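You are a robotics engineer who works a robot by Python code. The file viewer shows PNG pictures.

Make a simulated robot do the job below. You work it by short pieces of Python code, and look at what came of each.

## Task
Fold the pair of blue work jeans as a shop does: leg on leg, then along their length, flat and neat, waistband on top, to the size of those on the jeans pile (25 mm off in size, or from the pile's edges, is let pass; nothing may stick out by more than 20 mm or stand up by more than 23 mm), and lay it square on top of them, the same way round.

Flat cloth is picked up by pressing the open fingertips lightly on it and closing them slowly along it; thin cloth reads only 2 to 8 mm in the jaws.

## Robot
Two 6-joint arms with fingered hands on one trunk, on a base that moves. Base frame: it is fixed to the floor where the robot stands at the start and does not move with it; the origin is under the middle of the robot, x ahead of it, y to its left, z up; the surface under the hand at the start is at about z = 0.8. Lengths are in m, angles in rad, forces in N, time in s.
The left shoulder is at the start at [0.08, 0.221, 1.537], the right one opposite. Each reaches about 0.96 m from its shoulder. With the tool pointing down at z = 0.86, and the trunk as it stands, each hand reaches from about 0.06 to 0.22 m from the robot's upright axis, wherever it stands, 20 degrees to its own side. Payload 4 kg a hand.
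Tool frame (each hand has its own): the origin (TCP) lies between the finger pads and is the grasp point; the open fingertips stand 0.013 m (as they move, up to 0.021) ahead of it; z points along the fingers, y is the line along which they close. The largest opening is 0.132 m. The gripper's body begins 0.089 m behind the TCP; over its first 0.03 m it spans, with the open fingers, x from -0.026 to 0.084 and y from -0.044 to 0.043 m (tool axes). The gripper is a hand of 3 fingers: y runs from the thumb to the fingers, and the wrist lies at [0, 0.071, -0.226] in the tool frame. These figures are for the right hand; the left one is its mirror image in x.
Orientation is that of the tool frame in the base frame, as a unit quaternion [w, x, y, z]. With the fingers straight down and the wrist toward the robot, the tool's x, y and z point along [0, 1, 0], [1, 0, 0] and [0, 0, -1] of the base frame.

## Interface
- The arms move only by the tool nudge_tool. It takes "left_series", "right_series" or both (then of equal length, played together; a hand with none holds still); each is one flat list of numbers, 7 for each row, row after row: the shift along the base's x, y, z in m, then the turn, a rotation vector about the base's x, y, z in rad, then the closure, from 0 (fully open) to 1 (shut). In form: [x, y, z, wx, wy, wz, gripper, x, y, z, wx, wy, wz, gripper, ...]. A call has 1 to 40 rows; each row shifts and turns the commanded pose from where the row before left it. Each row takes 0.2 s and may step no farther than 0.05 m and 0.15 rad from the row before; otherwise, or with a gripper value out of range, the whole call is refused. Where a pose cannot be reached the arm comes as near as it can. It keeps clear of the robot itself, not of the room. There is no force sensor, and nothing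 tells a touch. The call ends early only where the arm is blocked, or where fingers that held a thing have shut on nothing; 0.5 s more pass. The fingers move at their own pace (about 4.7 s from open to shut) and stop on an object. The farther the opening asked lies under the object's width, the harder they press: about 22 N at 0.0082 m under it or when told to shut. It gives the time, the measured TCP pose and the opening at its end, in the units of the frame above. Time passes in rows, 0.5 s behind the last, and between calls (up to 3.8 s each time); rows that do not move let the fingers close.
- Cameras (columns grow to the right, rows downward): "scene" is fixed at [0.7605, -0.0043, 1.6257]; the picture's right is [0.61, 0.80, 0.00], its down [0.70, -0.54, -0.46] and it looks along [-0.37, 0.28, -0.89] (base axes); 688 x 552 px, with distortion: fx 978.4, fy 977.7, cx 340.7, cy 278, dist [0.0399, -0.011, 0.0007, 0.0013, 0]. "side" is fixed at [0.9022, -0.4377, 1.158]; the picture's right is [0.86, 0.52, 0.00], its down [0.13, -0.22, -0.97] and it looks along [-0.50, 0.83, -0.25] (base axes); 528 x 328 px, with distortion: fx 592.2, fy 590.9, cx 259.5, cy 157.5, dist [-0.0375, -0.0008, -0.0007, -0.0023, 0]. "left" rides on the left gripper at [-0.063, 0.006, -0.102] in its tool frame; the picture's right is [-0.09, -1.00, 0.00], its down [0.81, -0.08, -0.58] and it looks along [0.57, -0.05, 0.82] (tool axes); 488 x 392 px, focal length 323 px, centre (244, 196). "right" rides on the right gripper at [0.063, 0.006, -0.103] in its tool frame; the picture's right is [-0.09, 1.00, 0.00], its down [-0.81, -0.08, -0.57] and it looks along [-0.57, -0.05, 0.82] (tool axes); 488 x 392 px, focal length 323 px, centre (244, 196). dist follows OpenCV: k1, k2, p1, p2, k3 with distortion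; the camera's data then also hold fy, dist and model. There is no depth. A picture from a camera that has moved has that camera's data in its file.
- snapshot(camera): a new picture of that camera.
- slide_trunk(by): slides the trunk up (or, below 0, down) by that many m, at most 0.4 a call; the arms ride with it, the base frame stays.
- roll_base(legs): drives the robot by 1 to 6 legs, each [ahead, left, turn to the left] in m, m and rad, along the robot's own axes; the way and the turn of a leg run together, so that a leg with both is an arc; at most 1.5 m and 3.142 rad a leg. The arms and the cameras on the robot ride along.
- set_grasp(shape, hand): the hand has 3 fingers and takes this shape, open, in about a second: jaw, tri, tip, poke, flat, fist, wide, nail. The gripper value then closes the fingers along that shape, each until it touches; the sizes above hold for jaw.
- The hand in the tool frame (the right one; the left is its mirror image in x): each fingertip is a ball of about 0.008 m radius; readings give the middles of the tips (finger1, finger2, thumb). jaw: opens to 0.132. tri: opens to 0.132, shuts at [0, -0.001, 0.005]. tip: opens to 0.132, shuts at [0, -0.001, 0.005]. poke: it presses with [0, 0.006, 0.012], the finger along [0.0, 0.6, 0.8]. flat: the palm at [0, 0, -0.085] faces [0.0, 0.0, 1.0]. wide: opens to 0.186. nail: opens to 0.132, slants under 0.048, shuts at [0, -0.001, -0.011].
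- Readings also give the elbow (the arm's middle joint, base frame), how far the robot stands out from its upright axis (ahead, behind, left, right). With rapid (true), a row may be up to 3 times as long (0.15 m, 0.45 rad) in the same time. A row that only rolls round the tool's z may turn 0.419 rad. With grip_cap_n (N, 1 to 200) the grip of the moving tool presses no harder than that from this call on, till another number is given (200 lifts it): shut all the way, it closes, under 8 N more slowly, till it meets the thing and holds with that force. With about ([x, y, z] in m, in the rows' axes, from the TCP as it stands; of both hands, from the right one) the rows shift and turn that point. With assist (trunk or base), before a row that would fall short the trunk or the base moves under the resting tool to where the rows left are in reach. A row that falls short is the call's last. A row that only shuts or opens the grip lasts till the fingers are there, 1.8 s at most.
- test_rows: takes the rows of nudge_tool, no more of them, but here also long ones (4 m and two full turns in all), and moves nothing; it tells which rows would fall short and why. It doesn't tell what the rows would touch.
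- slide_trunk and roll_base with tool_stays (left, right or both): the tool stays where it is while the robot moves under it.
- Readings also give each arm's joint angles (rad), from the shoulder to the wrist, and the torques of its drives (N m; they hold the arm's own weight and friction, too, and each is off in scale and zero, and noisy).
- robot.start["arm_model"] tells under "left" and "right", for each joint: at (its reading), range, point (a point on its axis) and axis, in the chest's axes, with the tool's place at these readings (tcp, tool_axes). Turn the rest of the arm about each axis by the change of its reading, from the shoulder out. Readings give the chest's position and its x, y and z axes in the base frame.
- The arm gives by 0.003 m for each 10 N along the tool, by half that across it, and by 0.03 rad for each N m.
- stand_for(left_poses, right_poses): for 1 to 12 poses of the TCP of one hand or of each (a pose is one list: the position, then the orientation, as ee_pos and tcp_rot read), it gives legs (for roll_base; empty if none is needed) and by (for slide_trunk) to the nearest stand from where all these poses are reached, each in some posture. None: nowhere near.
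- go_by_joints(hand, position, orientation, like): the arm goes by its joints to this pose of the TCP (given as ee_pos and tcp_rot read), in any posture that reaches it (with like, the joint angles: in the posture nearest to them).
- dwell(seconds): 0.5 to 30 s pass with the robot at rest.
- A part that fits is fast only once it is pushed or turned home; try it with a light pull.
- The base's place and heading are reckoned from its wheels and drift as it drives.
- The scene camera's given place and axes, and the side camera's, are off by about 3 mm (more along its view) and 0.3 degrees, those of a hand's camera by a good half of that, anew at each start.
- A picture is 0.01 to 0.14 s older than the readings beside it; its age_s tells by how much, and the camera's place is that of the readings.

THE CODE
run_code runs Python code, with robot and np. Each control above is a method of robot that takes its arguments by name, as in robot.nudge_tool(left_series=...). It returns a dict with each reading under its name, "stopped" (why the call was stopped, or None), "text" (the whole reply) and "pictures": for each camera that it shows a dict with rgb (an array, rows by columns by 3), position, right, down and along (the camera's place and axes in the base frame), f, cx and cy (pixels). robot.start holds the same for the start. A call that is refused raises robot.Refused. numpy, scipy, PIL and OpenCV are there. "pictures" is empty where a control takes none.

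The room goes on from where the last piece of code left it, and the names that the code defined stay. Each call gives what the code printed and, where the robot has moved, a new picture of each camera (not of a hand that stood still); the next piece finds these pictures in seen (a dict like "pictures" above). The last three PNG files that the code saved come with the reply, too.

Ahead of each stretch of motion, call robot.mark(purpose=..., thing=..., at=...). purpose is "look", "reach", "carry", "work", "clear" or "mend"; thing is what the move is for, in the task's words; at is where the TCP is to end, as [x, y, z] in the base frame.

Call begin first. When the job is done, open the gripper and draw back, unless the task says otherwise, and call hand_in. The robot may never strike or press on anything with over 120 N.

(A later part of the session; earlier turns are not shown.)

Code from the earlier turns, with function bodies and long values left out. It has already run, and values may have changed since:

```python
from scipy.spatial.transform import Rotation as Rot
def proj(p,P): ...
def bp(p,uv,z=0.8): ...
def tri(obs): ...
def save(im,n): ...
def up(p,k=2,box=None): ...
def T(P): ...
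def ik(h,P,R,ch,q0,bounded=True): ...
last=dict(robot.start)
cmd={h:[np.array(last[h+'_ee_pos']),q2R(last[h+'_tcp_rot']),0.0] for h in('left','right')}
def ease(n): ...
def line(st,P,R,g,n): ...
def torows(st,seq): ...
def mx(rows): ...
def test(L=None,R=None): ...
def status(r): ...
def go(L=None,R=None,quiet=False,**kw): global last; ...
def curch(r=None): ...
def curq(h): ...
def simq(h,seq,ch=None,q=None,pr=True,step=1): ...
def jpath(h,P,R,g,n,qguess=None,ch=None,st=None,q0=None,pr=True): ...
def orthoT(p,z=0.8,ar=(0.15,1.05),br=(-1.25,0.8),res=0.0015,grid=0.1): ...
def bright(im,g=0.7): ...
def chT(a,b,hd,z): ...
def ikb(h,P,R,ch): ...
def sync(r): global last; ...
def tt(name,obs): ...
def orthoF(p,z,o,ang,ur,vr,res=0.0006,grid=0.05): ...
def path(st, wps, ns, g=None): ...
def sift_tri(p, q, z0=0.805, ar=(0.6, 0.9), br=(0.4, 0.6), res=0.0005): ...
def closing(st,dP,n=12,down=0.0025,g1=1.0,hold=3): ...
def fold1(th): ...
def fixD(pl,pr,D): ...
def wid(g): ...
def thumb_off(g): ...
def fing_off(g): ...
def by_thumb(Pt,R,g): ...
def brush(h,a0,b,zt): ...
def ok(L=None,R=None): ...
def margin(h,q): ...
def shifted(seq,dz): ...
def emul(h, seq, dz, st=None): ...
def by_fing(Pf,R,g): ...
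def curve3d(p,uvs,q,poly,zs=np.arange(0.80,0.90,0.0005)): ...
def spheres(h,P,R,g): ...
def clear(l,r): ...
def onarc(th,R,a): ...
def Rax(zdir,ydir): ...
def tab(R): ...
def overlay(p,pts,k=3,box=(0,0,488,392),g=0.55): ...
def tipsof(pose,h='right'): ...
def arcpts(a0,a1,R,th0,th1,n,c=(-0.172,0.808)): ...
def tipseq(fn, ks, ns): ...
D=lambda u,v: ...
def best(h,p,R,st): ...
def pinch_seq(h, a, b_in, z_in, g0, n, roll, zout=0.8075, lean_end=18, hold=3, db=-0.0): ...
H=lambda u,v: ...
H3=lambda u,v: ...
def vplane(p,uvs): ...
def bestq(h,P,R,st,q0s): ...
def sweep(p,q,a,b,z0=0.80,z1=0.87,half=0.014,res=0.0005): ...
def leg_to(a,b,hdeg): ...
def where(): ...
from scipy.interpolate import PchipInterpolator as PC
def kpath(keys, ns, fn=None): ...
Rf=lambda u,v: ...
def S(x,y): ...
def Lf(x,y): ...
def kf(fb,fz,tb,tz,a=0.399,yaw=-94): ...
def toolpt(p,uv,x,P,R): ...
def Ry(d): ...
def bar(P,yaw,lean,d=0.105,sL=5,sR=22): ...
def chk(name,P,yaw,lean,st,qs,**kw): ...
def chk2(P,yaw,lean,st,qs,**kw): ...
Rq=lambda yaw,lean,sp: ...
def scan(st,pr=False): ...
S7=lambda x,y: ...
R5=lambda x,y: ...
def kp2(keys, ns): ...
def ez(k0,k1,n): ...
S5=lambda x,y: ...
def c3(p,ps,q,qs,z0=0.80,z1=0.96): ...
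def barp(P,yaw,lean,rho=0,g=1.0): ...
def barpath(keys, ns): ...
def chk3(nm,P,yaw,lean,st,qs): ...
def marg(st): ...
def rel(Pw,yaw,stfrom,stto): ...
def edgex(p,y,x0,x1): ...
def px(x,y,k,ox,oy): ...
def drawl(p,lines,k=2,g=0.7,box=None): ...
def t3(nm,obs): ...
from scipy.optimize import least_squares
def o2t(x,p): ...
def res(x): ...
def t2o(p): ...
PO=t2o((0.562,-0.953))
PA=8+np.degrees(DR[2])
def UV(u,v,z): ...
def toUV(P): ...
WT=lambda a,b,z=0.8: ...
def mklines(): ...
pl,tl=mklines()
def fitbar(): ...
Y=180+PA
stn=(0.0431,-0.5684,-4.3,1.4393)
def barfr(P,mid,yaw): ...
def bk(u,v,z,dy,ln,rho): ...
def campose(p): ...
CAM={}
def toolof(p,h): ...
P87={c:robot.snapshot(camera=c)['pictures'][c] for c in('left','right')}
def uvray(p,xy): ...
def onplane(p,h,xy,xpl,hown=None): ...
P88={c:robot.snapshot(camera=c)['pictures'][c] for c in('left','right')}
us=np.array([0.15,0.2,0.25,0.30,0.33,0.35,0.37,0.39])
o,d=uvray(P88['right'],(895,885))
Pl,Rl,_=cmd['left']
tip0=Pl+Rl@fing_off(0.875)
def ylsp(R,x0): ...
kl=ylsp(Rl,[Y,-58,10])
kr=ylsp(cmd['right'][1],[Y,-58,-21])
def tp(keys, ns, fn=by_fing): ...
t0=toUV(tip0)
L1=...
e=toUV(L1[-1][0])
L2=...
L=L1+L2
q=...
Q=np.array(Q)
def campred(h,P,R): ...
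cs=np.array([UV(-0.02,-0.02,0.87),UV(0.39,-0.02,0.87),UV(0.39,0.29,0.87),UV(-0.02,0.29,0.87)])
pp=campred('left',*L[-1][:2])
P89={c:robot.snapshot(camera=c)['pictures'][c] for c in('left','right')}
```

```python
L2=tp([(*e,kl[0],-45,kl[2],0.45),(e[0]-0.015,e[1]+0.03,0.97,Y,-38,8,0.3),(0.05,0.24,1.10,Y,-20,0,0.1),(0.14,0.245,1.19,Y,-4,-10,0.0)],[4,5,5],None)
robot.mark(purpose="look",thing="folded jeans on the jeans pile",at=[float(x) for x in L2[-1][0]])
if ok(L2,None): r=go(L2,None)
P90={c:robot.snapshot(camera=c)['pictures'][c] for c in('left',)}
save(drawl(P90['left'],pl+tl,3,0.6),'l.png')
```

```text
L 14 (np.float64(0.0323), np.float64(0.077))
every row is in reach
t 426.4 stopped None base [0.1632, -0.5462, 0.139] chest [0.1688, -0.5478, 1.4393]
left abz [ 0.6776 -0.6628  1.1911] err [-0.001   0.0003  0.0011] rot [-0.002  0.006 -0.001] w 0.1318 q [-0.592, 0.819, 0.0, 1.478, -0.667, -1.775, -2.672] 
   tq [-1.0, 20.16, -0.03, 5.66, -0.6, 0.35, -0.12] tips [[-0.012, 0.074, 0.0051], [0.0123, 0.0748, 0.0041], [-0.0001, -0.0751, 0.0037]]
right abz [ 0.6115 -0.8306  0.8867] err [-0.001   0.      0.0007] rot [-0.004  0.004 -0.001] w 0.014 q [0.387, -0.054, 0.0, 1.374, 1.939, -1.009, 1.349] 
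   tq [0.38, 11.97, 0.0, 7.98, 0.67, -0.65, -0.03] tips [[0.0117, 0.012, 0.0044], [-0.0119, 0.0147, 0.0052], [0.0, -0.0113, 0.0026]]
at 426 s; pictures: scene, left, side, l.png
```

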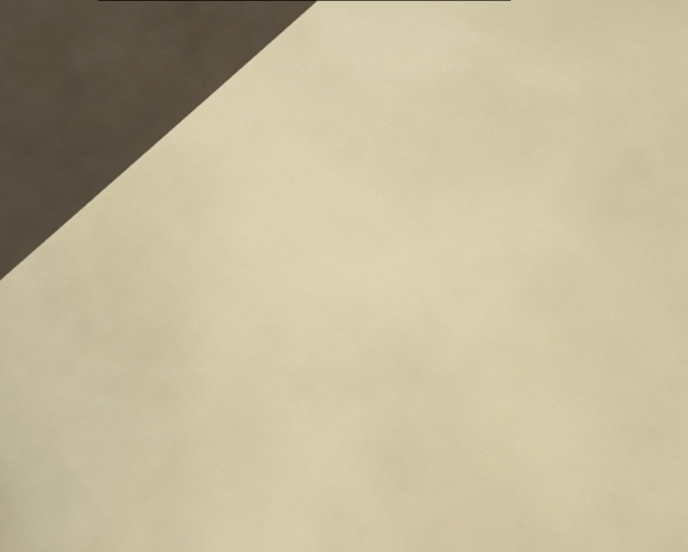

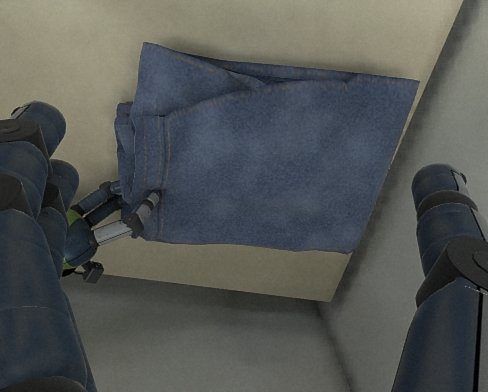

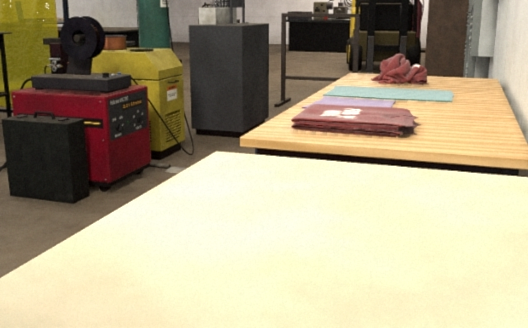

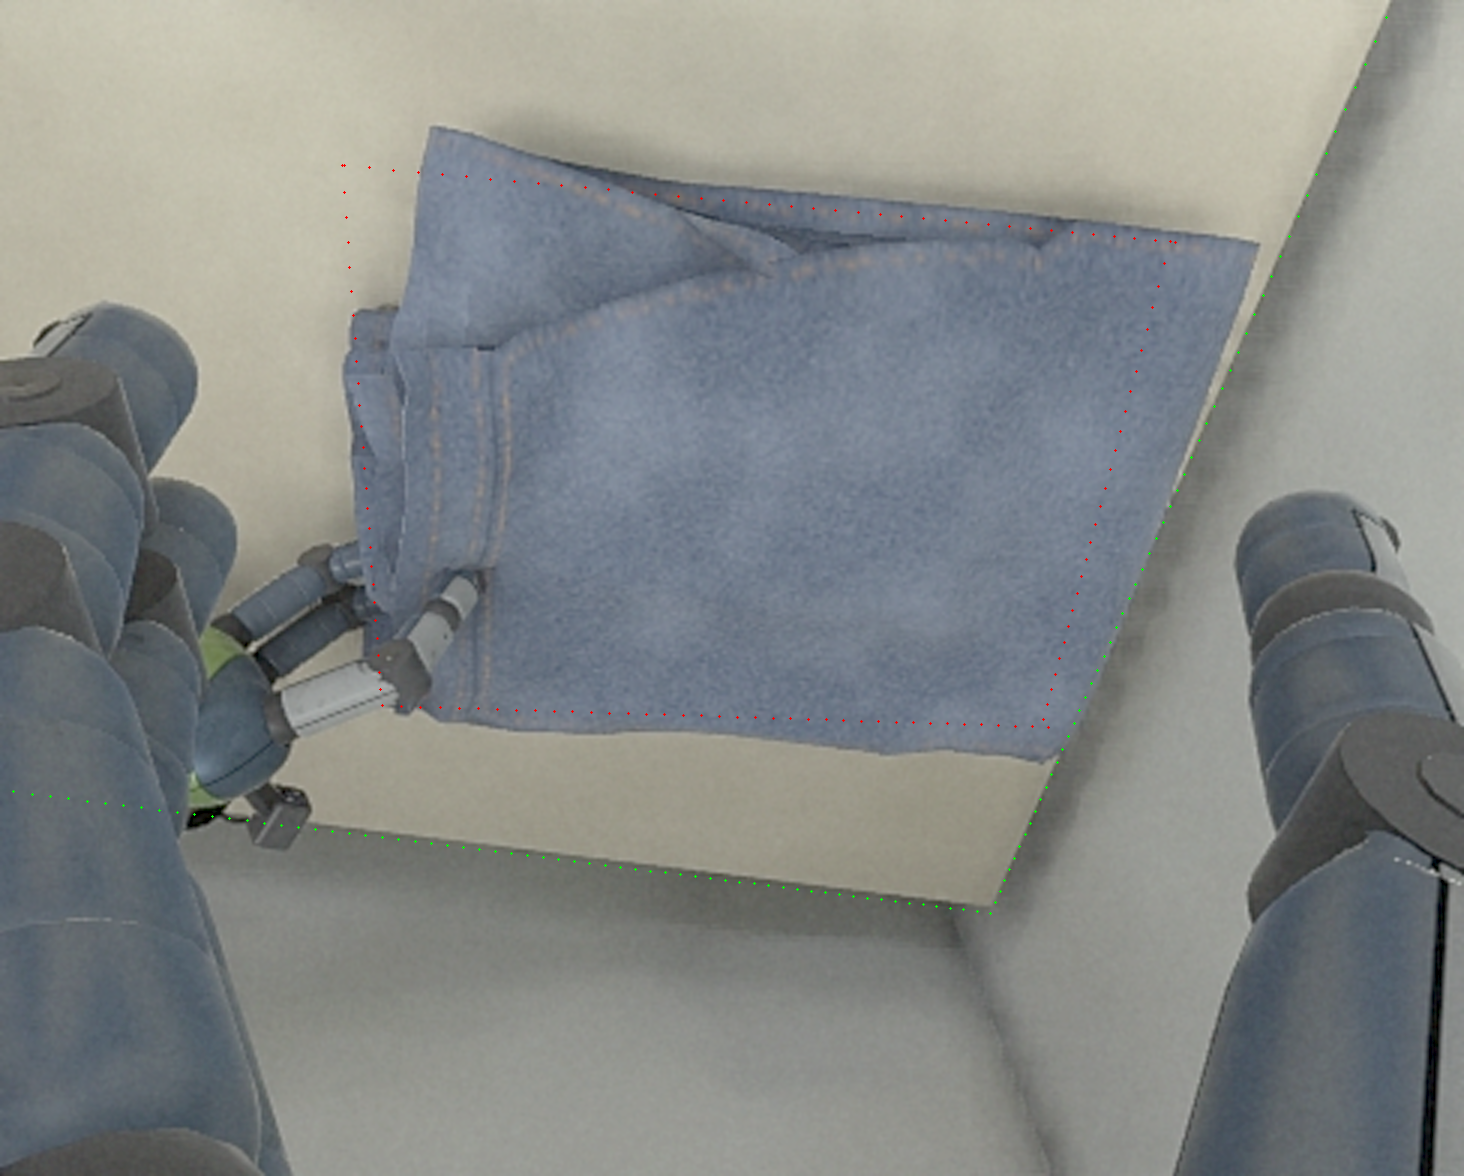

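```python
p=P90['left']; print(toUV(np.array(p['position'])))
def oP(p,z,res=0.0005): return orthoF(p,z,PO,PA,(-0.06,0.44),(-0.07,0.35),res=res)
save(oP(p,0.872),'o.png')
def M(p,pts,z,k=3): return toUV(bp(p,np.array([px(*q,k,0,0) for q in pts]),z))[:,:2].round(3).tolist()
for z in (0.86,0.87,0.88):
    print(z)
    print(' far',M(p,[(1258,245),(1210,390),(1165,520),(1100,680),(1045,763)],z))
    print(' right',M(p,[(437,718),(550,732),(700,731),(885,753),(950,751),(1030,759)],z))
    print(' left',M(p,[(432,127),(550,160),(680,185),(900,203),(1080,222),(1200,234)],z))
    print(' near',M(p,[(412,250),(392,325),(345,375),(355,480),(365,580),(405,400),(402,550)],z))
print('table corner',toUV(bp(p,np.array([px(993,907,3,0,0)]),0.8)),toUV(WT(0.976,-1.083)))
```

```text
[0.1252 0.29   1.3022]
0.86
 far [[0.403, 0.268], [0.401, 0.201], [0.398, 0.134], [0.388, 0.039], [0.369, -0.017]]
 right [[0.031, 0.001], [0.09, -0.006], [0.17, -0.002], [0.275, -0.013], [0.312, -0.011], [0.36, -0.014]]
 left [[0.04, 0.283], [0.087, 0.275], [0.141, 0.27], [0.236, 0.271], [0.318, 0.27], [0.374, 0.27]]
 near [[0.03, 0.235], [0.02, 0.203], [-0.002, 0.179], [-0.001, 0.13], [-0.0, 0.079], [0.023, 0.17], [0.018, 0.096]]
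0.87
 far [[0.397, 0.268], [0.395, 0.203], [0.392, 0.137], [0.382, 0.045], [0.364, -0.01]]
 right [[0.033, 0.007], [0.09, 0.001], [0.169, 0.004], [0.271, -0.006], [0.308, -0.004], [0.354, -0.008]]
 left [[0.042, 0.283], [0.088, 0.275], [0.141, 0.271], [0.233, 0.272], [0.313, 0.271], [0.369, 0.27]]
 near [[0.032, 0.236], [0.022, 0.205], [0.001, 0.182], [0.002, 0.134], [0.003, 0.084], [0.026, 0.173], [0.021, 0.101]]
0.88
 far [[0.391, 0.269], [0.388, 0.205], [0.385, 0.141], [0.376, 0.05], [0.358, -0.003]]
 right [[0.035, 0.014], [0.091, 0.008], [0.168, 0.011], [0.268, 0.001], [0.303, 0.003], [0.349, -0.001]]
 left [[0.044, 0.283], [0.089, 0.276], [0.14, 0.271], [0.231, 0.272], [0.309, 0.271], [0.363, 0.271]]
 near [[0.034, 0.237], [0.024, 0.207], [0.004, 0.184], [0.004, 0.138], [0.005, 0.089], [0.028, 0.175], [0.023, 0.105]]
table corner [[ 0.393 -0.181  0.8  ]] [ 0.3919 -0.1864  0.8   ]
at 426 s; pictures: o.png
```

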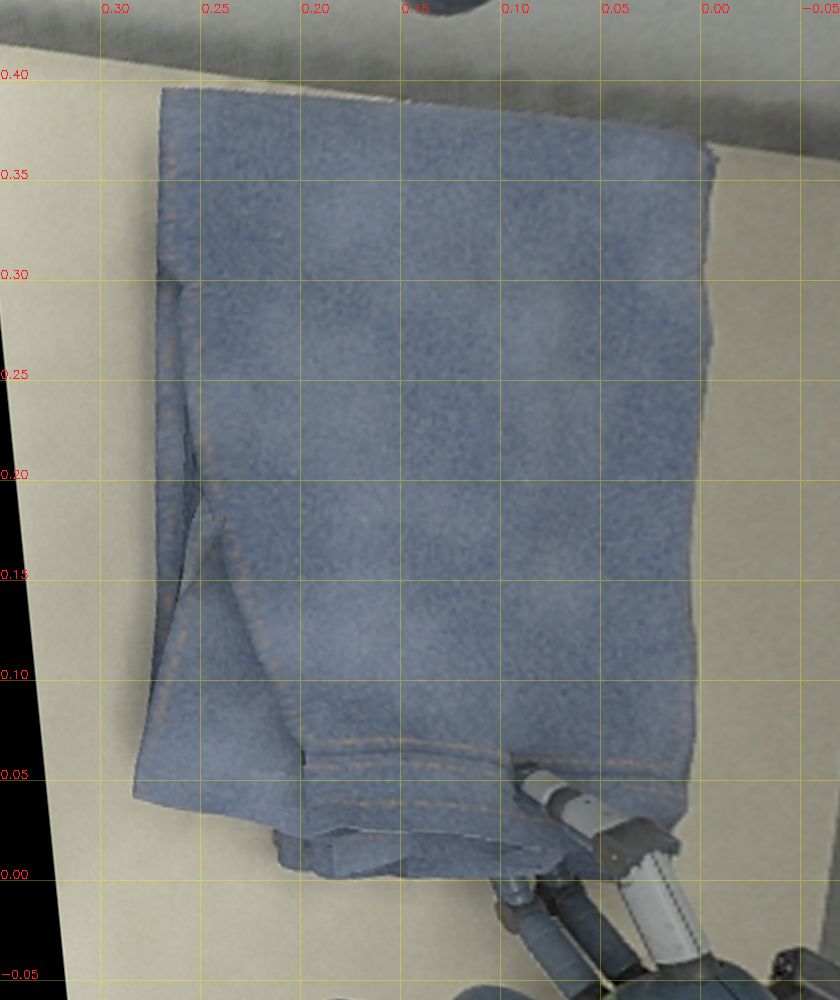

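```python
c0=toUV(cmd['right'][0]); print(c0)
Rr=tp([(*c0,*kr,1.0),(c0[0]-0.007,c0[1]-0.002,c0[2]+0.002,*kr,1.0),(c0[0]-0.014,c0[1]-0.004,c0[2]+0.002,*kr,1.0)],[2,2],None)
robot.mark(purpose="carry",thing="folded blue work jeans",at=[float(x) for x in Rr[-1][0]])
if ok(None,Rr): r=go(None,Rr)
P91={c:robot.snapshot(camera=c)['pictures'][c] for c in('left','right')}
save(np.hstack([oP(P90['left'],0.874,0.0006),oP(P91['left'],0.874,0.0006)]),'o.png')
```

```text
[0.0448 0.0921 0.886 ]
R 4 (np.float64(0.0039), np.float64(0.0))
every row is in reach
t 427.6 stopped None base [0.1632, -0.5461, 0.139] chest [0.1692, -0.5474, 1.4393]
left abz [ 0.6777 -0.6629  1.1906] err [-0.0008  0.0001  0.0006] rot [-0.001  0.003 -0.002] w 0.1318 q [-0.593, 0.817, 0.0, 1.48, -0.668, -1.773, -2.67] 
   tq [-0.51, 20.54, -0.17, 5.33, -0.53, 0.29, -0.19] tips [[-0.012, 0.074, 0.0051], [0.0123, 0.0748, 0.0041], [-0.0001, -0.0751, 0.0037]]
right abz [ 0.5995 -0.8366  0.8884] err [0.0001 0.0005 0.0004] rot [-0.005  0.002 -0.002] w 0.014 q [0.421, -0.077, 0.0, 1.403, 1.922, -1.037, 1.367] 
   tq [1.7, 10.09, -0.04, 7.66, 0.54, -0.67, 0.08] tips [[0.0117, 0.012, 0.0044], [-0.0116, 0.0155, 0.0061], [0.0, -0.0113, 0.0026]]
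at 428 s; pictures: scene, right, side, o.png
```

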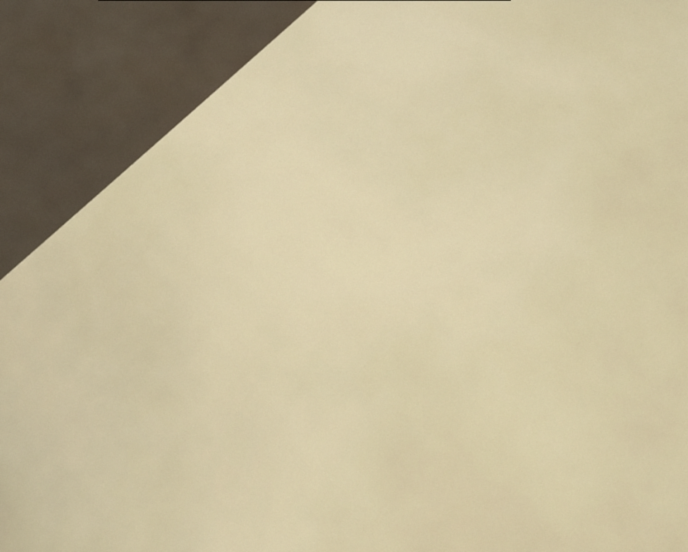

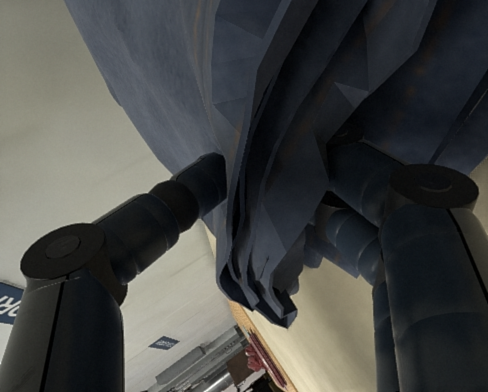

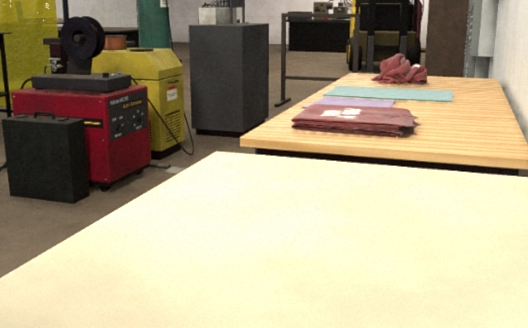

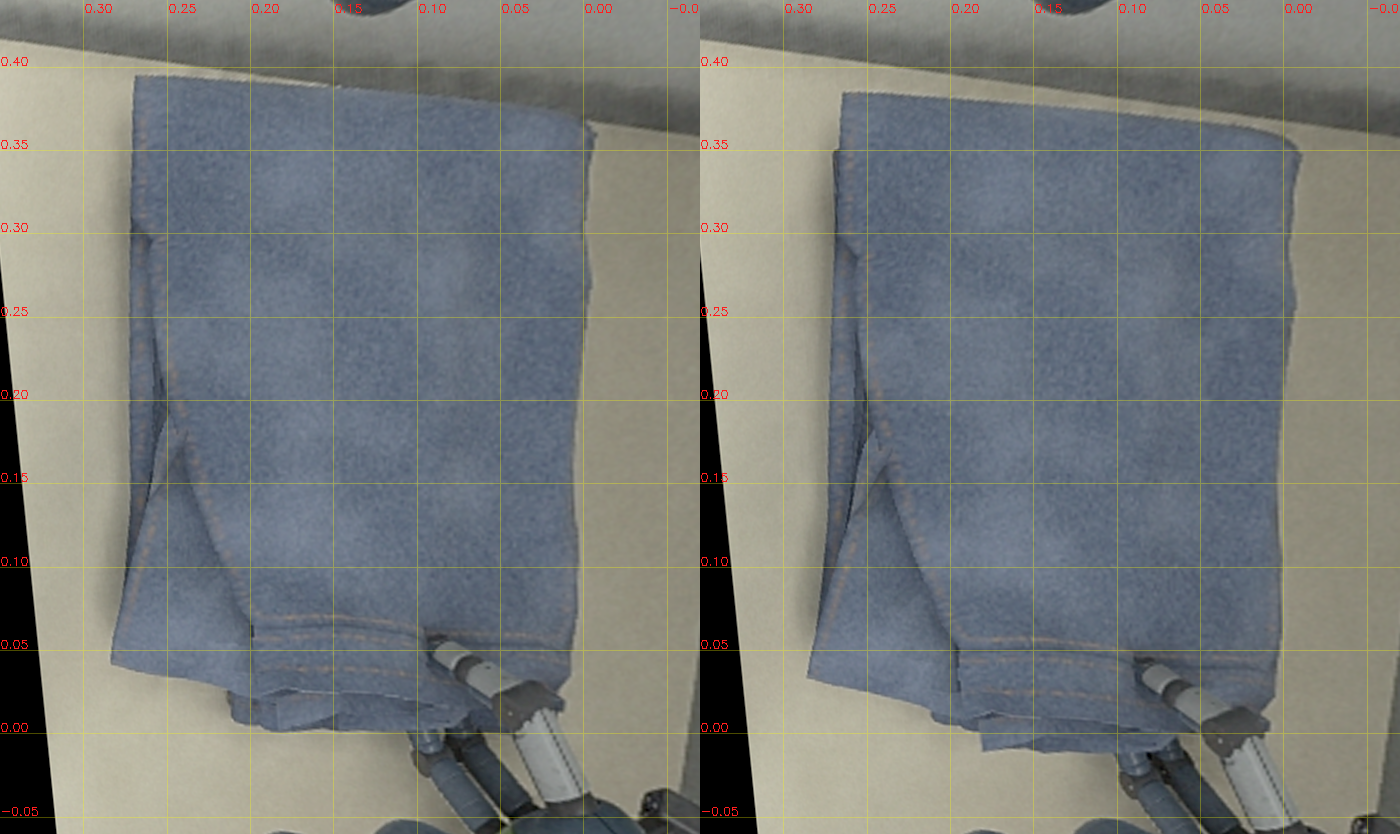

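```python
c0=toUV(cmd['right'][0]); print(c0)
Rr=tp([(*c0,*kr,1.0),(c0[0],c0[1]-0.008,c0[2],*kr,1.0)],[3],None)
robot.mark(purpose="carry",thing="folded blue work jeans",at=[float(x) for x in Rr[-1][0]])
if ok(None,Rr): r=go(None,Rr)
P92={c:robot.snapshot(camera=c)['pictures'][c] for c in('left','right')}
save(np.hstack([oP(P91['left'],0.874,0.0006),oP(P92['left'],0.874,0.0006)]),'o.png')
```

```text
[0.0308 0.0881 0.888 ]
R 3 (np.float64(0.0027), np.float64(0.0))
every row is in reach
t 428.6 stopped None base [0.1632, -0.5462, 0.139] chest [0.169, -0.5474, 1.4393]
left abz [ 0.6777 -0.6629  1.1906] err [-0.0008  0.0001  0.0006] rot [-0.001  0.003 -0.002] w 0.1318 q [-0.592, 0.819, 0.0, 1.478, -0.668, -1.773, -2.67] 
   tq [-0.53, 20.33, 0.05, 5.22, -0.54, 0.31, -0.22] tips [[-0.012, 0.074, 0.0051], [0.0123, 0.0748, 0.0041], [-0.0001, -0.0751, 0.0037]]
right abz [ 0.6003 -0.8447  0.8879] err [-0.0006  0.0003 -0.0001] rot [-0.004  0.004 -0.001] w 0.014 q [0.442, -0.063, 0.0, 1.388, 1.913, -1.056, 1.374] 
   tq [1.49, 11.19, -0.65, 7.16, 0.45, -0.48, 0.02] tips [[0.0117, 0.012, 0.0044], [-0.0116, 0.0151, 0.0045], [0.0, -0.0113, 0.0026]]
at 429 s; pictures: scene, right, side, o.png
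```

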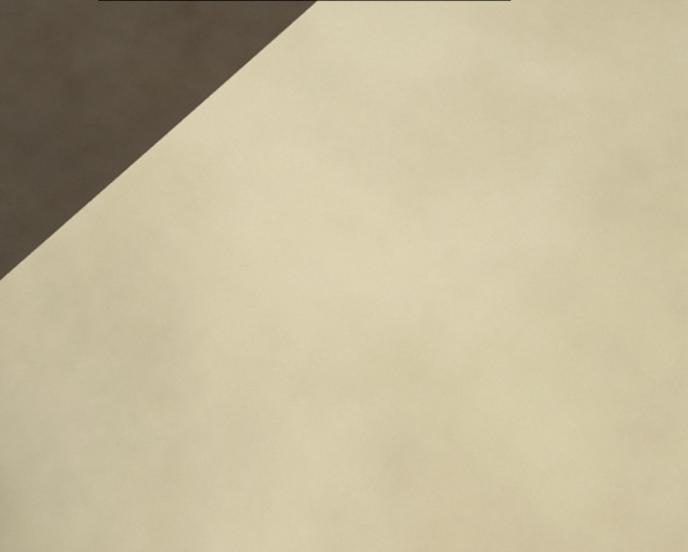

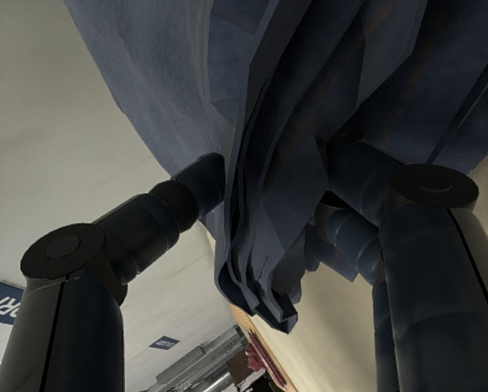

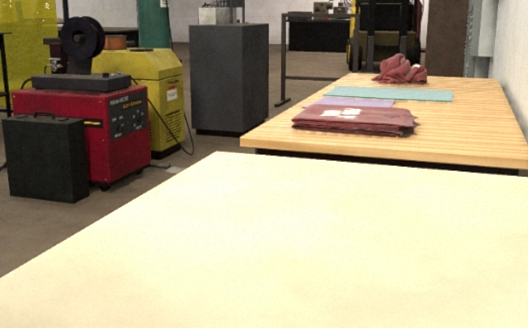

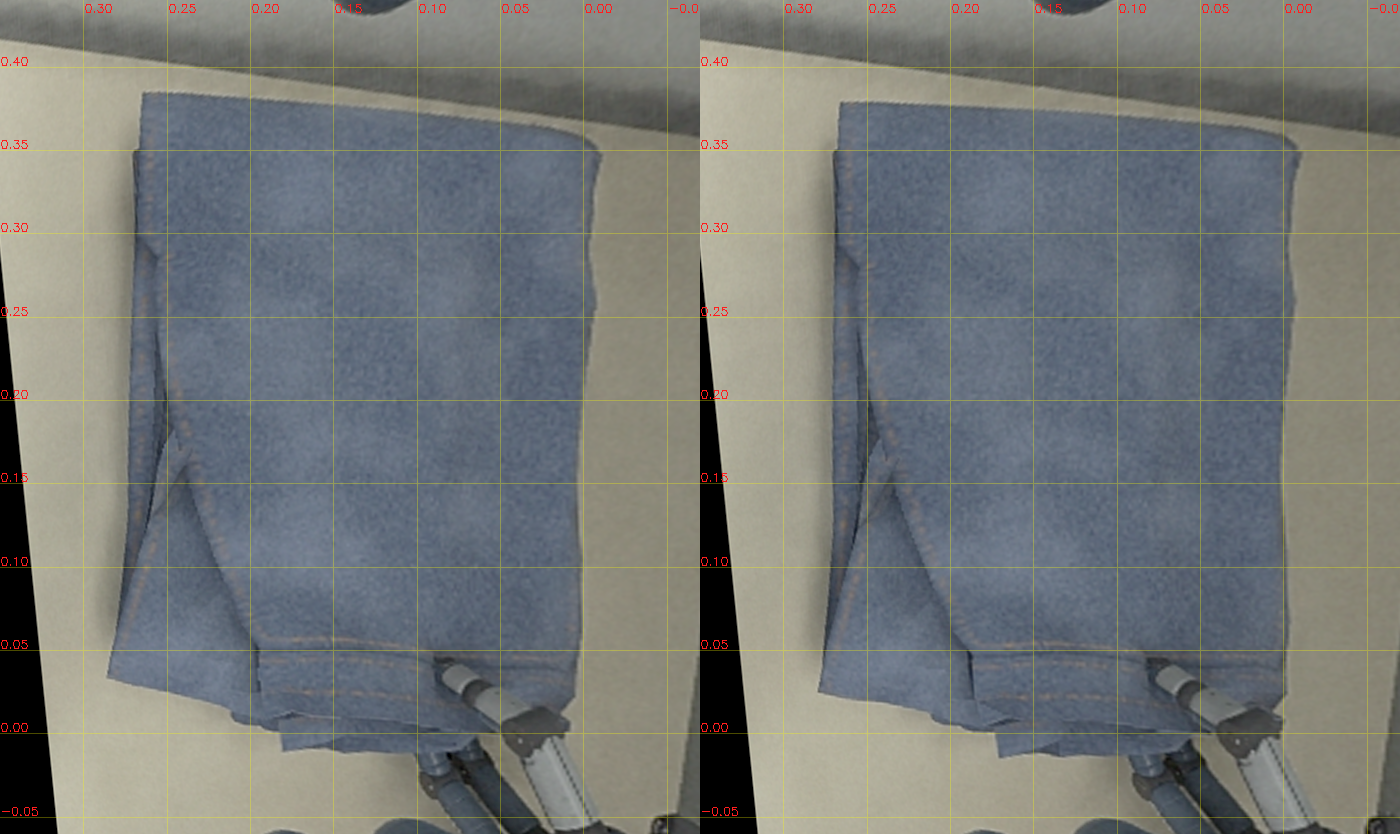

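```python
Pr,Rr_,_=cmd['right']; t0=toUV(Pr+Rr_@fing_off(0.89)); print(t0)
R1=tp([(*t0,*kr,0.91),(t0[0]-0.001,t0[1],0.867,kr[0],-52,kr[2],0.71),(t0[0]-0.018,t0[1],0.863,kr[0],-46,kr[2],0.55),(-0.038,t0[1]-0.002,0.860,kr[0],-45,kr[2],0.43)],[5,4,4])
robot.mark(purpose="clear",thing="folded blue work jeans",at=[float(x) for x in R1[-1][0]])
print('elbow',toUV(np.array(last['right_elbow'])))
if ok(None,R1): r=go(None,R1)
print('elbow',toUV(np.array(last['right_elbow'])))
P93={c:robot.snapshot(camera=c)['pictures'][c] for c in('left','right')}
save(np.hstack([oP(P92['left'],0.874,0.0006),oP(P93['left'],0.874,0.0006)]),'o.png')
save(drawl(P93['right'],pl+tl,3,0.55),'r.png')
```

```text
[0.0267 0.0819 0.8726]
elbow [-0.4349  0.2083  1.063 ]
R 13 (np.float64(0.0135), np.float64(0.032))
every row is in reach
t 432.6 stopped None base [0.1632, -0.5462, 0.139] chest [0.1682, -0.5478, 1.4393]
left abz [ 0.6774 -0.663   1.1908] err [-0.0011  0.      0.0008] rot [ 0.     0.002 -0.002] w 0.1318 q [-0.592, 0.819, 0.0, 1.478, -0.668, -1.772, -2.67] 
   tq [-0.51, 20.38, -0.02, 5.14, -0.5, 0.34, -0.17] tips [[-0.012, 0.074, 0.0051], [0.0123, 0.0748, 0.0041], [-0.0001, -0.0751, 0.0037]]
right abz [ 0.5615 -0.8532  0.8966] err [-0.0005  0.0009  0.0011] rot [ 0.001 -0.003  0.002] w 0.0749 q [0.49, -0.145, 0.0, 1.632, 1.567, -1.026, 1.754] 
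   tq [-0.7, 7.83, -0.97, 7.33, 0.57, 0.06, -0.02] tips [[0.0125, 0.046, 0.004], [-0.0116, 0.045, 0.0051], [-0.0002, -0.0461, 0.0042]]
elbow [-0.4578  0.2287  1.063 ]
at 433 s; pictures: scene, right, side, o.png, r.png
```

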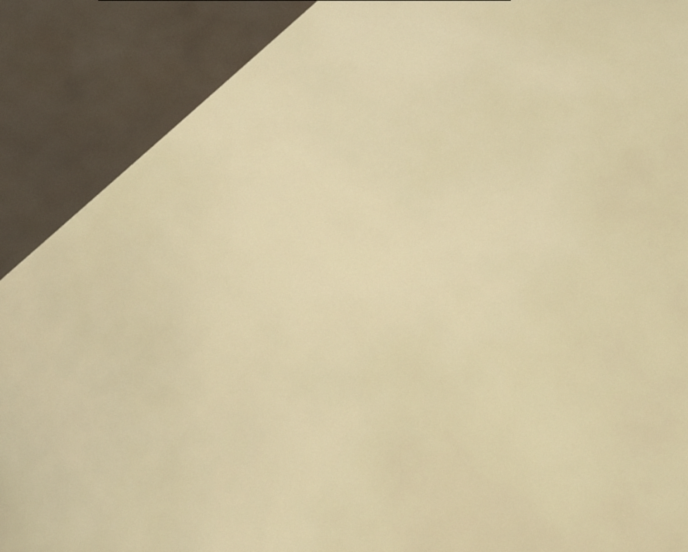

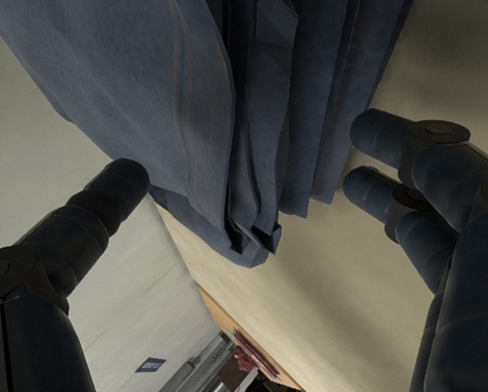

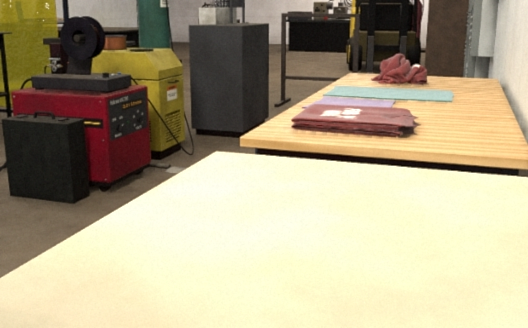

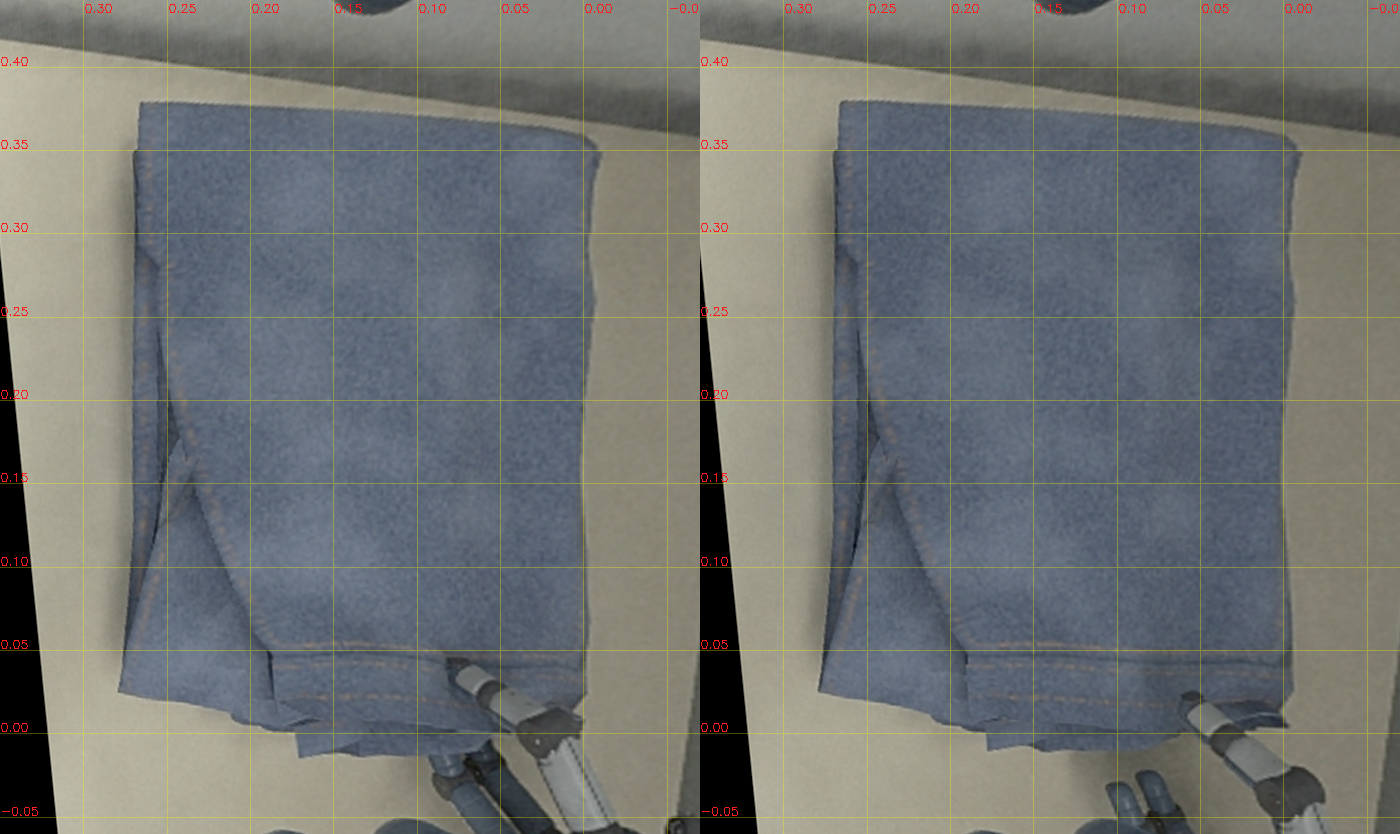

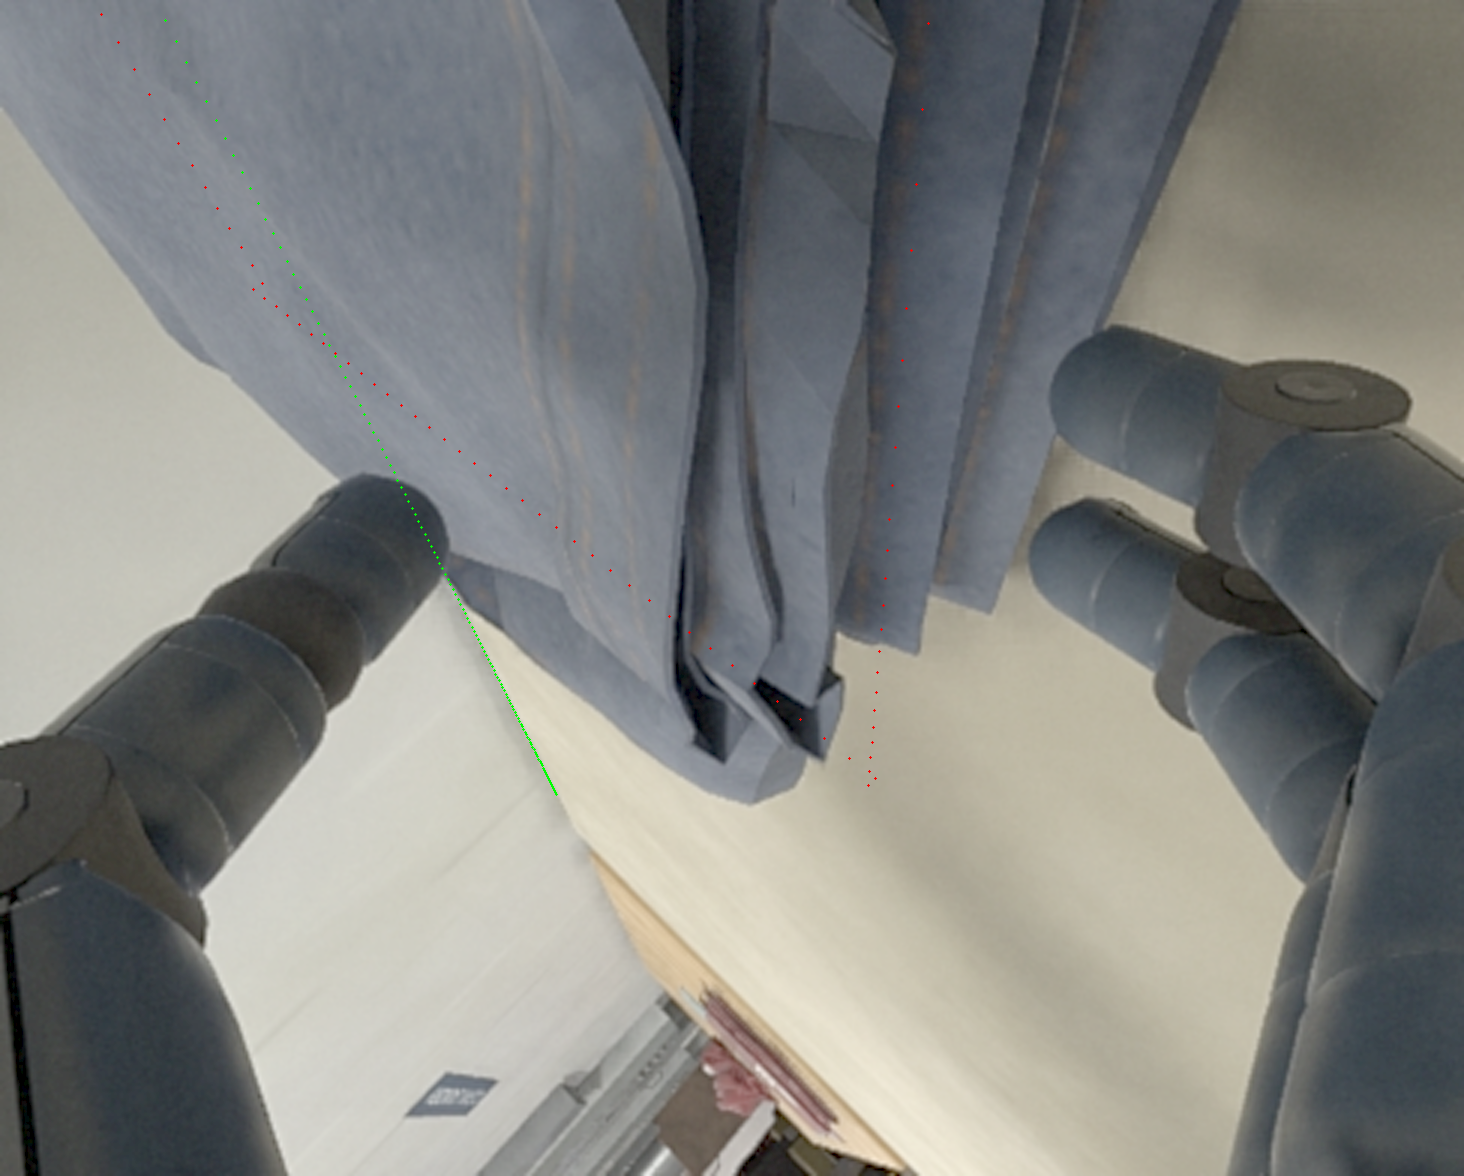

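```python
save(bright(up(P93['left'],8,(100,30,220,260)),0.6),'l.png')
pr=P93['right']; print(toUV(np.array(pr['position'])))
def atv(p,xy,v): o,d=uvray(p,xy); return (o+d*(v-o[1])/d[1]).round(4)
def atu(p,xy,u): o,d=uvray(p,xy); return (o+d*(u-o[0])/d[0]).round(4)
print('wb top corner',atv(pr,(695,742),0.19)); print('inner corner',atv(pr,(822,757),0.178)); print('hem fold corner',atv(pr,(750,803),0.278))
print('wb outer at yoke seam',atv(pr,(562,592),0.192))
for xy in [(625,3),(690,190),(703,300),(690,500),(675,680)]: print('wb edge',[atu(pr,xy,u).tolist() for u in (0.003,0.01)])
for xy in [(3,110),(90,230),(170,335)]: print('far',atu(pr,xy,0.35))
for xy in [(230,377),(338,478),(450,552),(500,565)]: print('left edge',[atv(pr,xy,v).tolist() for v in (0.21,0.24,0.255)])
```

```text
[-0.0657 -0.0167  0.943 ]
wb top corner [0.0193 0.19   0.8916]
inner corner [-0.0089  0.178   0.879 ]
hem fold corner [0.0273 0.278  0.8732]
wb outer at yoke seam [0.0771 0.192  0.8836]
wb edge [[0.003, 0.0232, 0.8884], [0.01, 0.0272, 0.8829]]
wb edge [[0.003, 0.0433, 0.8841], [0.01, 0.0494, 0.8781]]
wb edge [[0.003, 0.0574, 0.8844], [0.01, 0.0649, 0.8784]]
wb edge [[0.003, 0.087, 0.8917], [0.01, 0.0976, 0.8865]]
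wb edge [[0.003, 0.125, 0.9019], [0.01, 0.1394, 0.8978]]
far [0.35   0.1478 0.891 ]
far [0.35   0.1957 0.8915]
far [0.35   0.2488 0.8907]
left edge [[0.2503, 0.21, 0.8953], [0.2921, 0.24, 0.889], [0.313, 0.255, 0.8858]]
left edge [[0.1789, 0.21, 0.8967], [0.2113, 0.24, 0.8906], [0.2275, 0.255, 0.8875]]
left edge [[0.1265, 0.21, 0.891], [0.152, 0.24, 0.8842], [0.1647, 0.255, 0.8807]]
left edge [[0.1109, 0.21, 0.8842], [0.1343, 0.24, 0.8764], [0.146, 0.255, 0.8725]]
at 433 s; pictures: l.png
```

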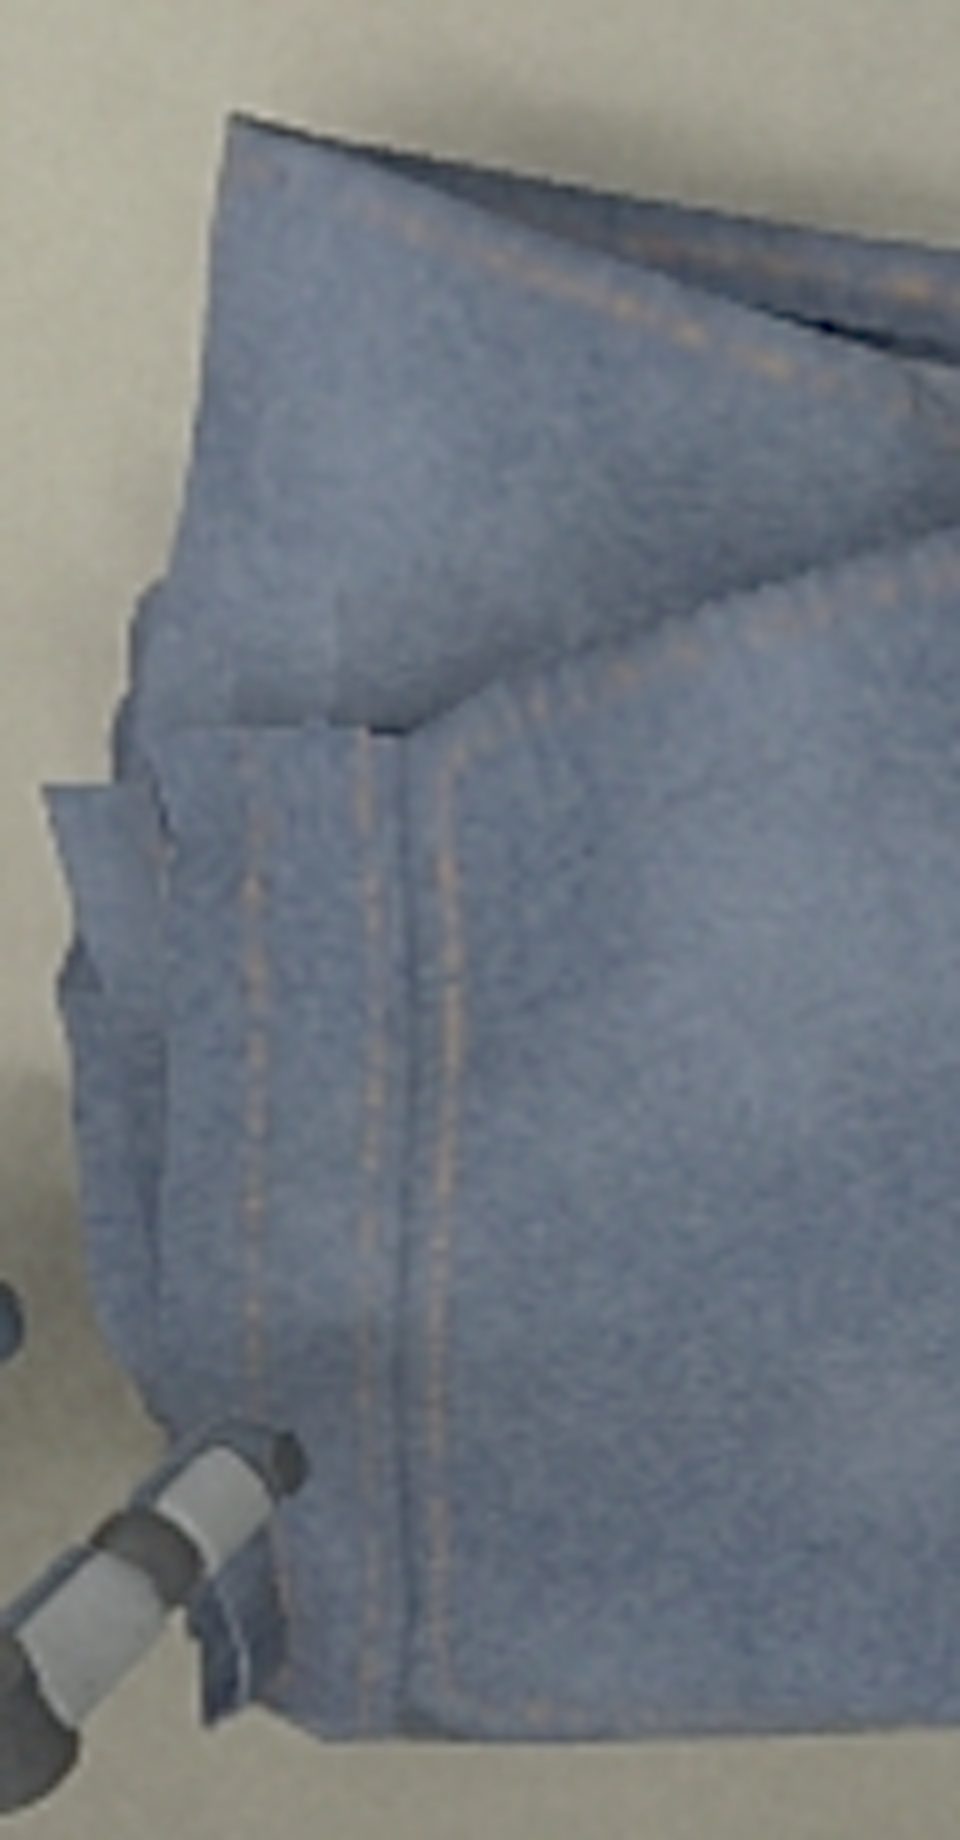

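```python
pLft=P93['left']
def cc(p,pts,q,poly,z0=0.85,z1=0.93):
    poly=np.array(poly,float); seg=np.vstack([np.linspace(poly[i],poly[i+1],60) for i in range(len(poly)-1)])
    for uv in pts:
        zs=np.arange(z0,z1,0.0002); Ps=np.vstack([bp(p,np.array([uv]),z) for z in zs]); d=np.linalg.norm(proj(q,Ps)[:,None]-seg[None],axis=2).min(1); i=d.argmin(); print(toUV(Ps[i]).round(4),round(d[i],2))
edgeL=[px(x,y,8,100,30) for x,y in [(148,735),(160,800),(170,860),(168,1000),(163,1170),(160,1300),(175,1420),(270,1540),(290,1660)]]
cc(pr,[px(x,y,3,0,0) for x,y in [(625,3),(690,190),(703,300),(697,420),(690,500),(682,600),(675,680),(695,742)]],pLft,edgeL)
print('stitch')
stL=[px(x,y,8,100,30) for x,y in [(245,735),(255,880),(255,1100),(253,1300),(257,1420),(285,1580),(292,1670)]]
cc(pr,[px(x,y,3,0,0) for x,y in [(650,130),(645,280),(633,420),(630,520),(632,600)]],pLft,stL)
print('yoke stitch')
stL=[px(x,y,8,100,30) for x,y in [(455,770),(445,870),(453,1020),(440,1240),(435,1500),(443,1690)]]
cc(pr,[px(x,y,3,0,0) for x,y in [(515,10),(527,180),(522,300),(537,420),(555,510),(575,580)]],pLft,stL)
```

```text
[0.0191 0.0326 0.8756] 0.07
[0.0119 0.0511 0.8764] 0.16
[0.0074 0.0621 0.8806] 0.06
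[0.006  0.078  0.8858] 0.07
[0.0064 0.0921 0.8892] 0.02
[0.0093 0.1177 0.8926] 0.08
[0.0126 0.1448 0.8962] 0.09
[0.0143 0.1779 0.8946] 0.11
stitch
[0.0192 0.0469 0.875 ] 0.07
[0.0189 0.065  0.8802] 0.17
[0.0208 0.0876 0.886 ] 0.12
[0.0228 0.1096 0.89  ] 0.03
[0.025  0.1329 0.893 ] 0.11
yoke stitch
[0.0477 0.0428 0.8708] 0.18
[0.0489 0.0649 0.8754] 0.22
[0.0508 0.0837 0.8814] 0.16
[0.0528 0.1095 0.8852] 0.06
[0.0551 0.1358 0.8872] 0.19
[0.0559 0.1608 0.8884] 0.06
at 433 s; pictures: none, as the robot has not moved
```

```python
c0=toUV(cmd['right'][0])
R2=tp([(*c0,kr[0],-45,kr[2],0.43),(c0[0]-0.015,c0[1]-0.025,0.96,kr[0]+2,-41,-16,0.27),(0.03,-0.01,1.06,kr[0]+6,-28,-4,0.0)],[4,7],None)
q=np.array([0.49,-0.145,1.632,1.567,-1.026,1.754]); Q=[]
for x in R2: q,er=ik('right',x[0],x[1],chT(*stn),q); Q.append(q)
Q=np.array(Q); print(Q.min(0).round(2),Q.max(0).round(2),np.abs(np.diff(Q,axis=0)).max(0).round(2))
pp=campred('right',*R2[-1][:2]); print(toUV(pp['position']),proj(pp,cs).round(0))
print(min(clear(cmd['left'],x) for x in R2), toUV(R2[-1][0]+R2[-1][1]@np.array([0,0.071,-0.226])))
uvp=proj(pp,cs[:2])
if ok(None,R2) and Q[:,5].max()<2.9 and (uvp[:,1]>10).all():
    robot.mark(purpose="clear",thing="folded jeans on the jeans pile",at=[float(x) for x in R2[-1][0]])
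    r=go(None,R2)
    P94={c:robot.snapshot(camera=c)['pictures'][c] for c in('left','right')}
    save(np.hstack([oP(P94['left'],0.874,0.0006),oP(P94['right'],0.865,0.0006)]),'o.png')
    save(drawl(P94['right'],pl+tl,3,0.6),'r.png')
```

```text
[ 0.44 -0.16  1.69  0.83 -1.26  1.82] [ 0.54  0.15  2.    1.51 -1.04  2.47] [0.03 0.07 0.07 0.07 0.03 0.07]
[-0.0137 -0.0852  1.1427] [[436.  34.]
 [ 37. -17.]
 [112. 191.]
 [343. 286.]]
0.1855195876418132 [-0.136  -0.0433  1.2257]
R 11 (np.float64(0.022), np.float64(0.051))
every row is in reach
at 433 s; pictures: scene, side
```

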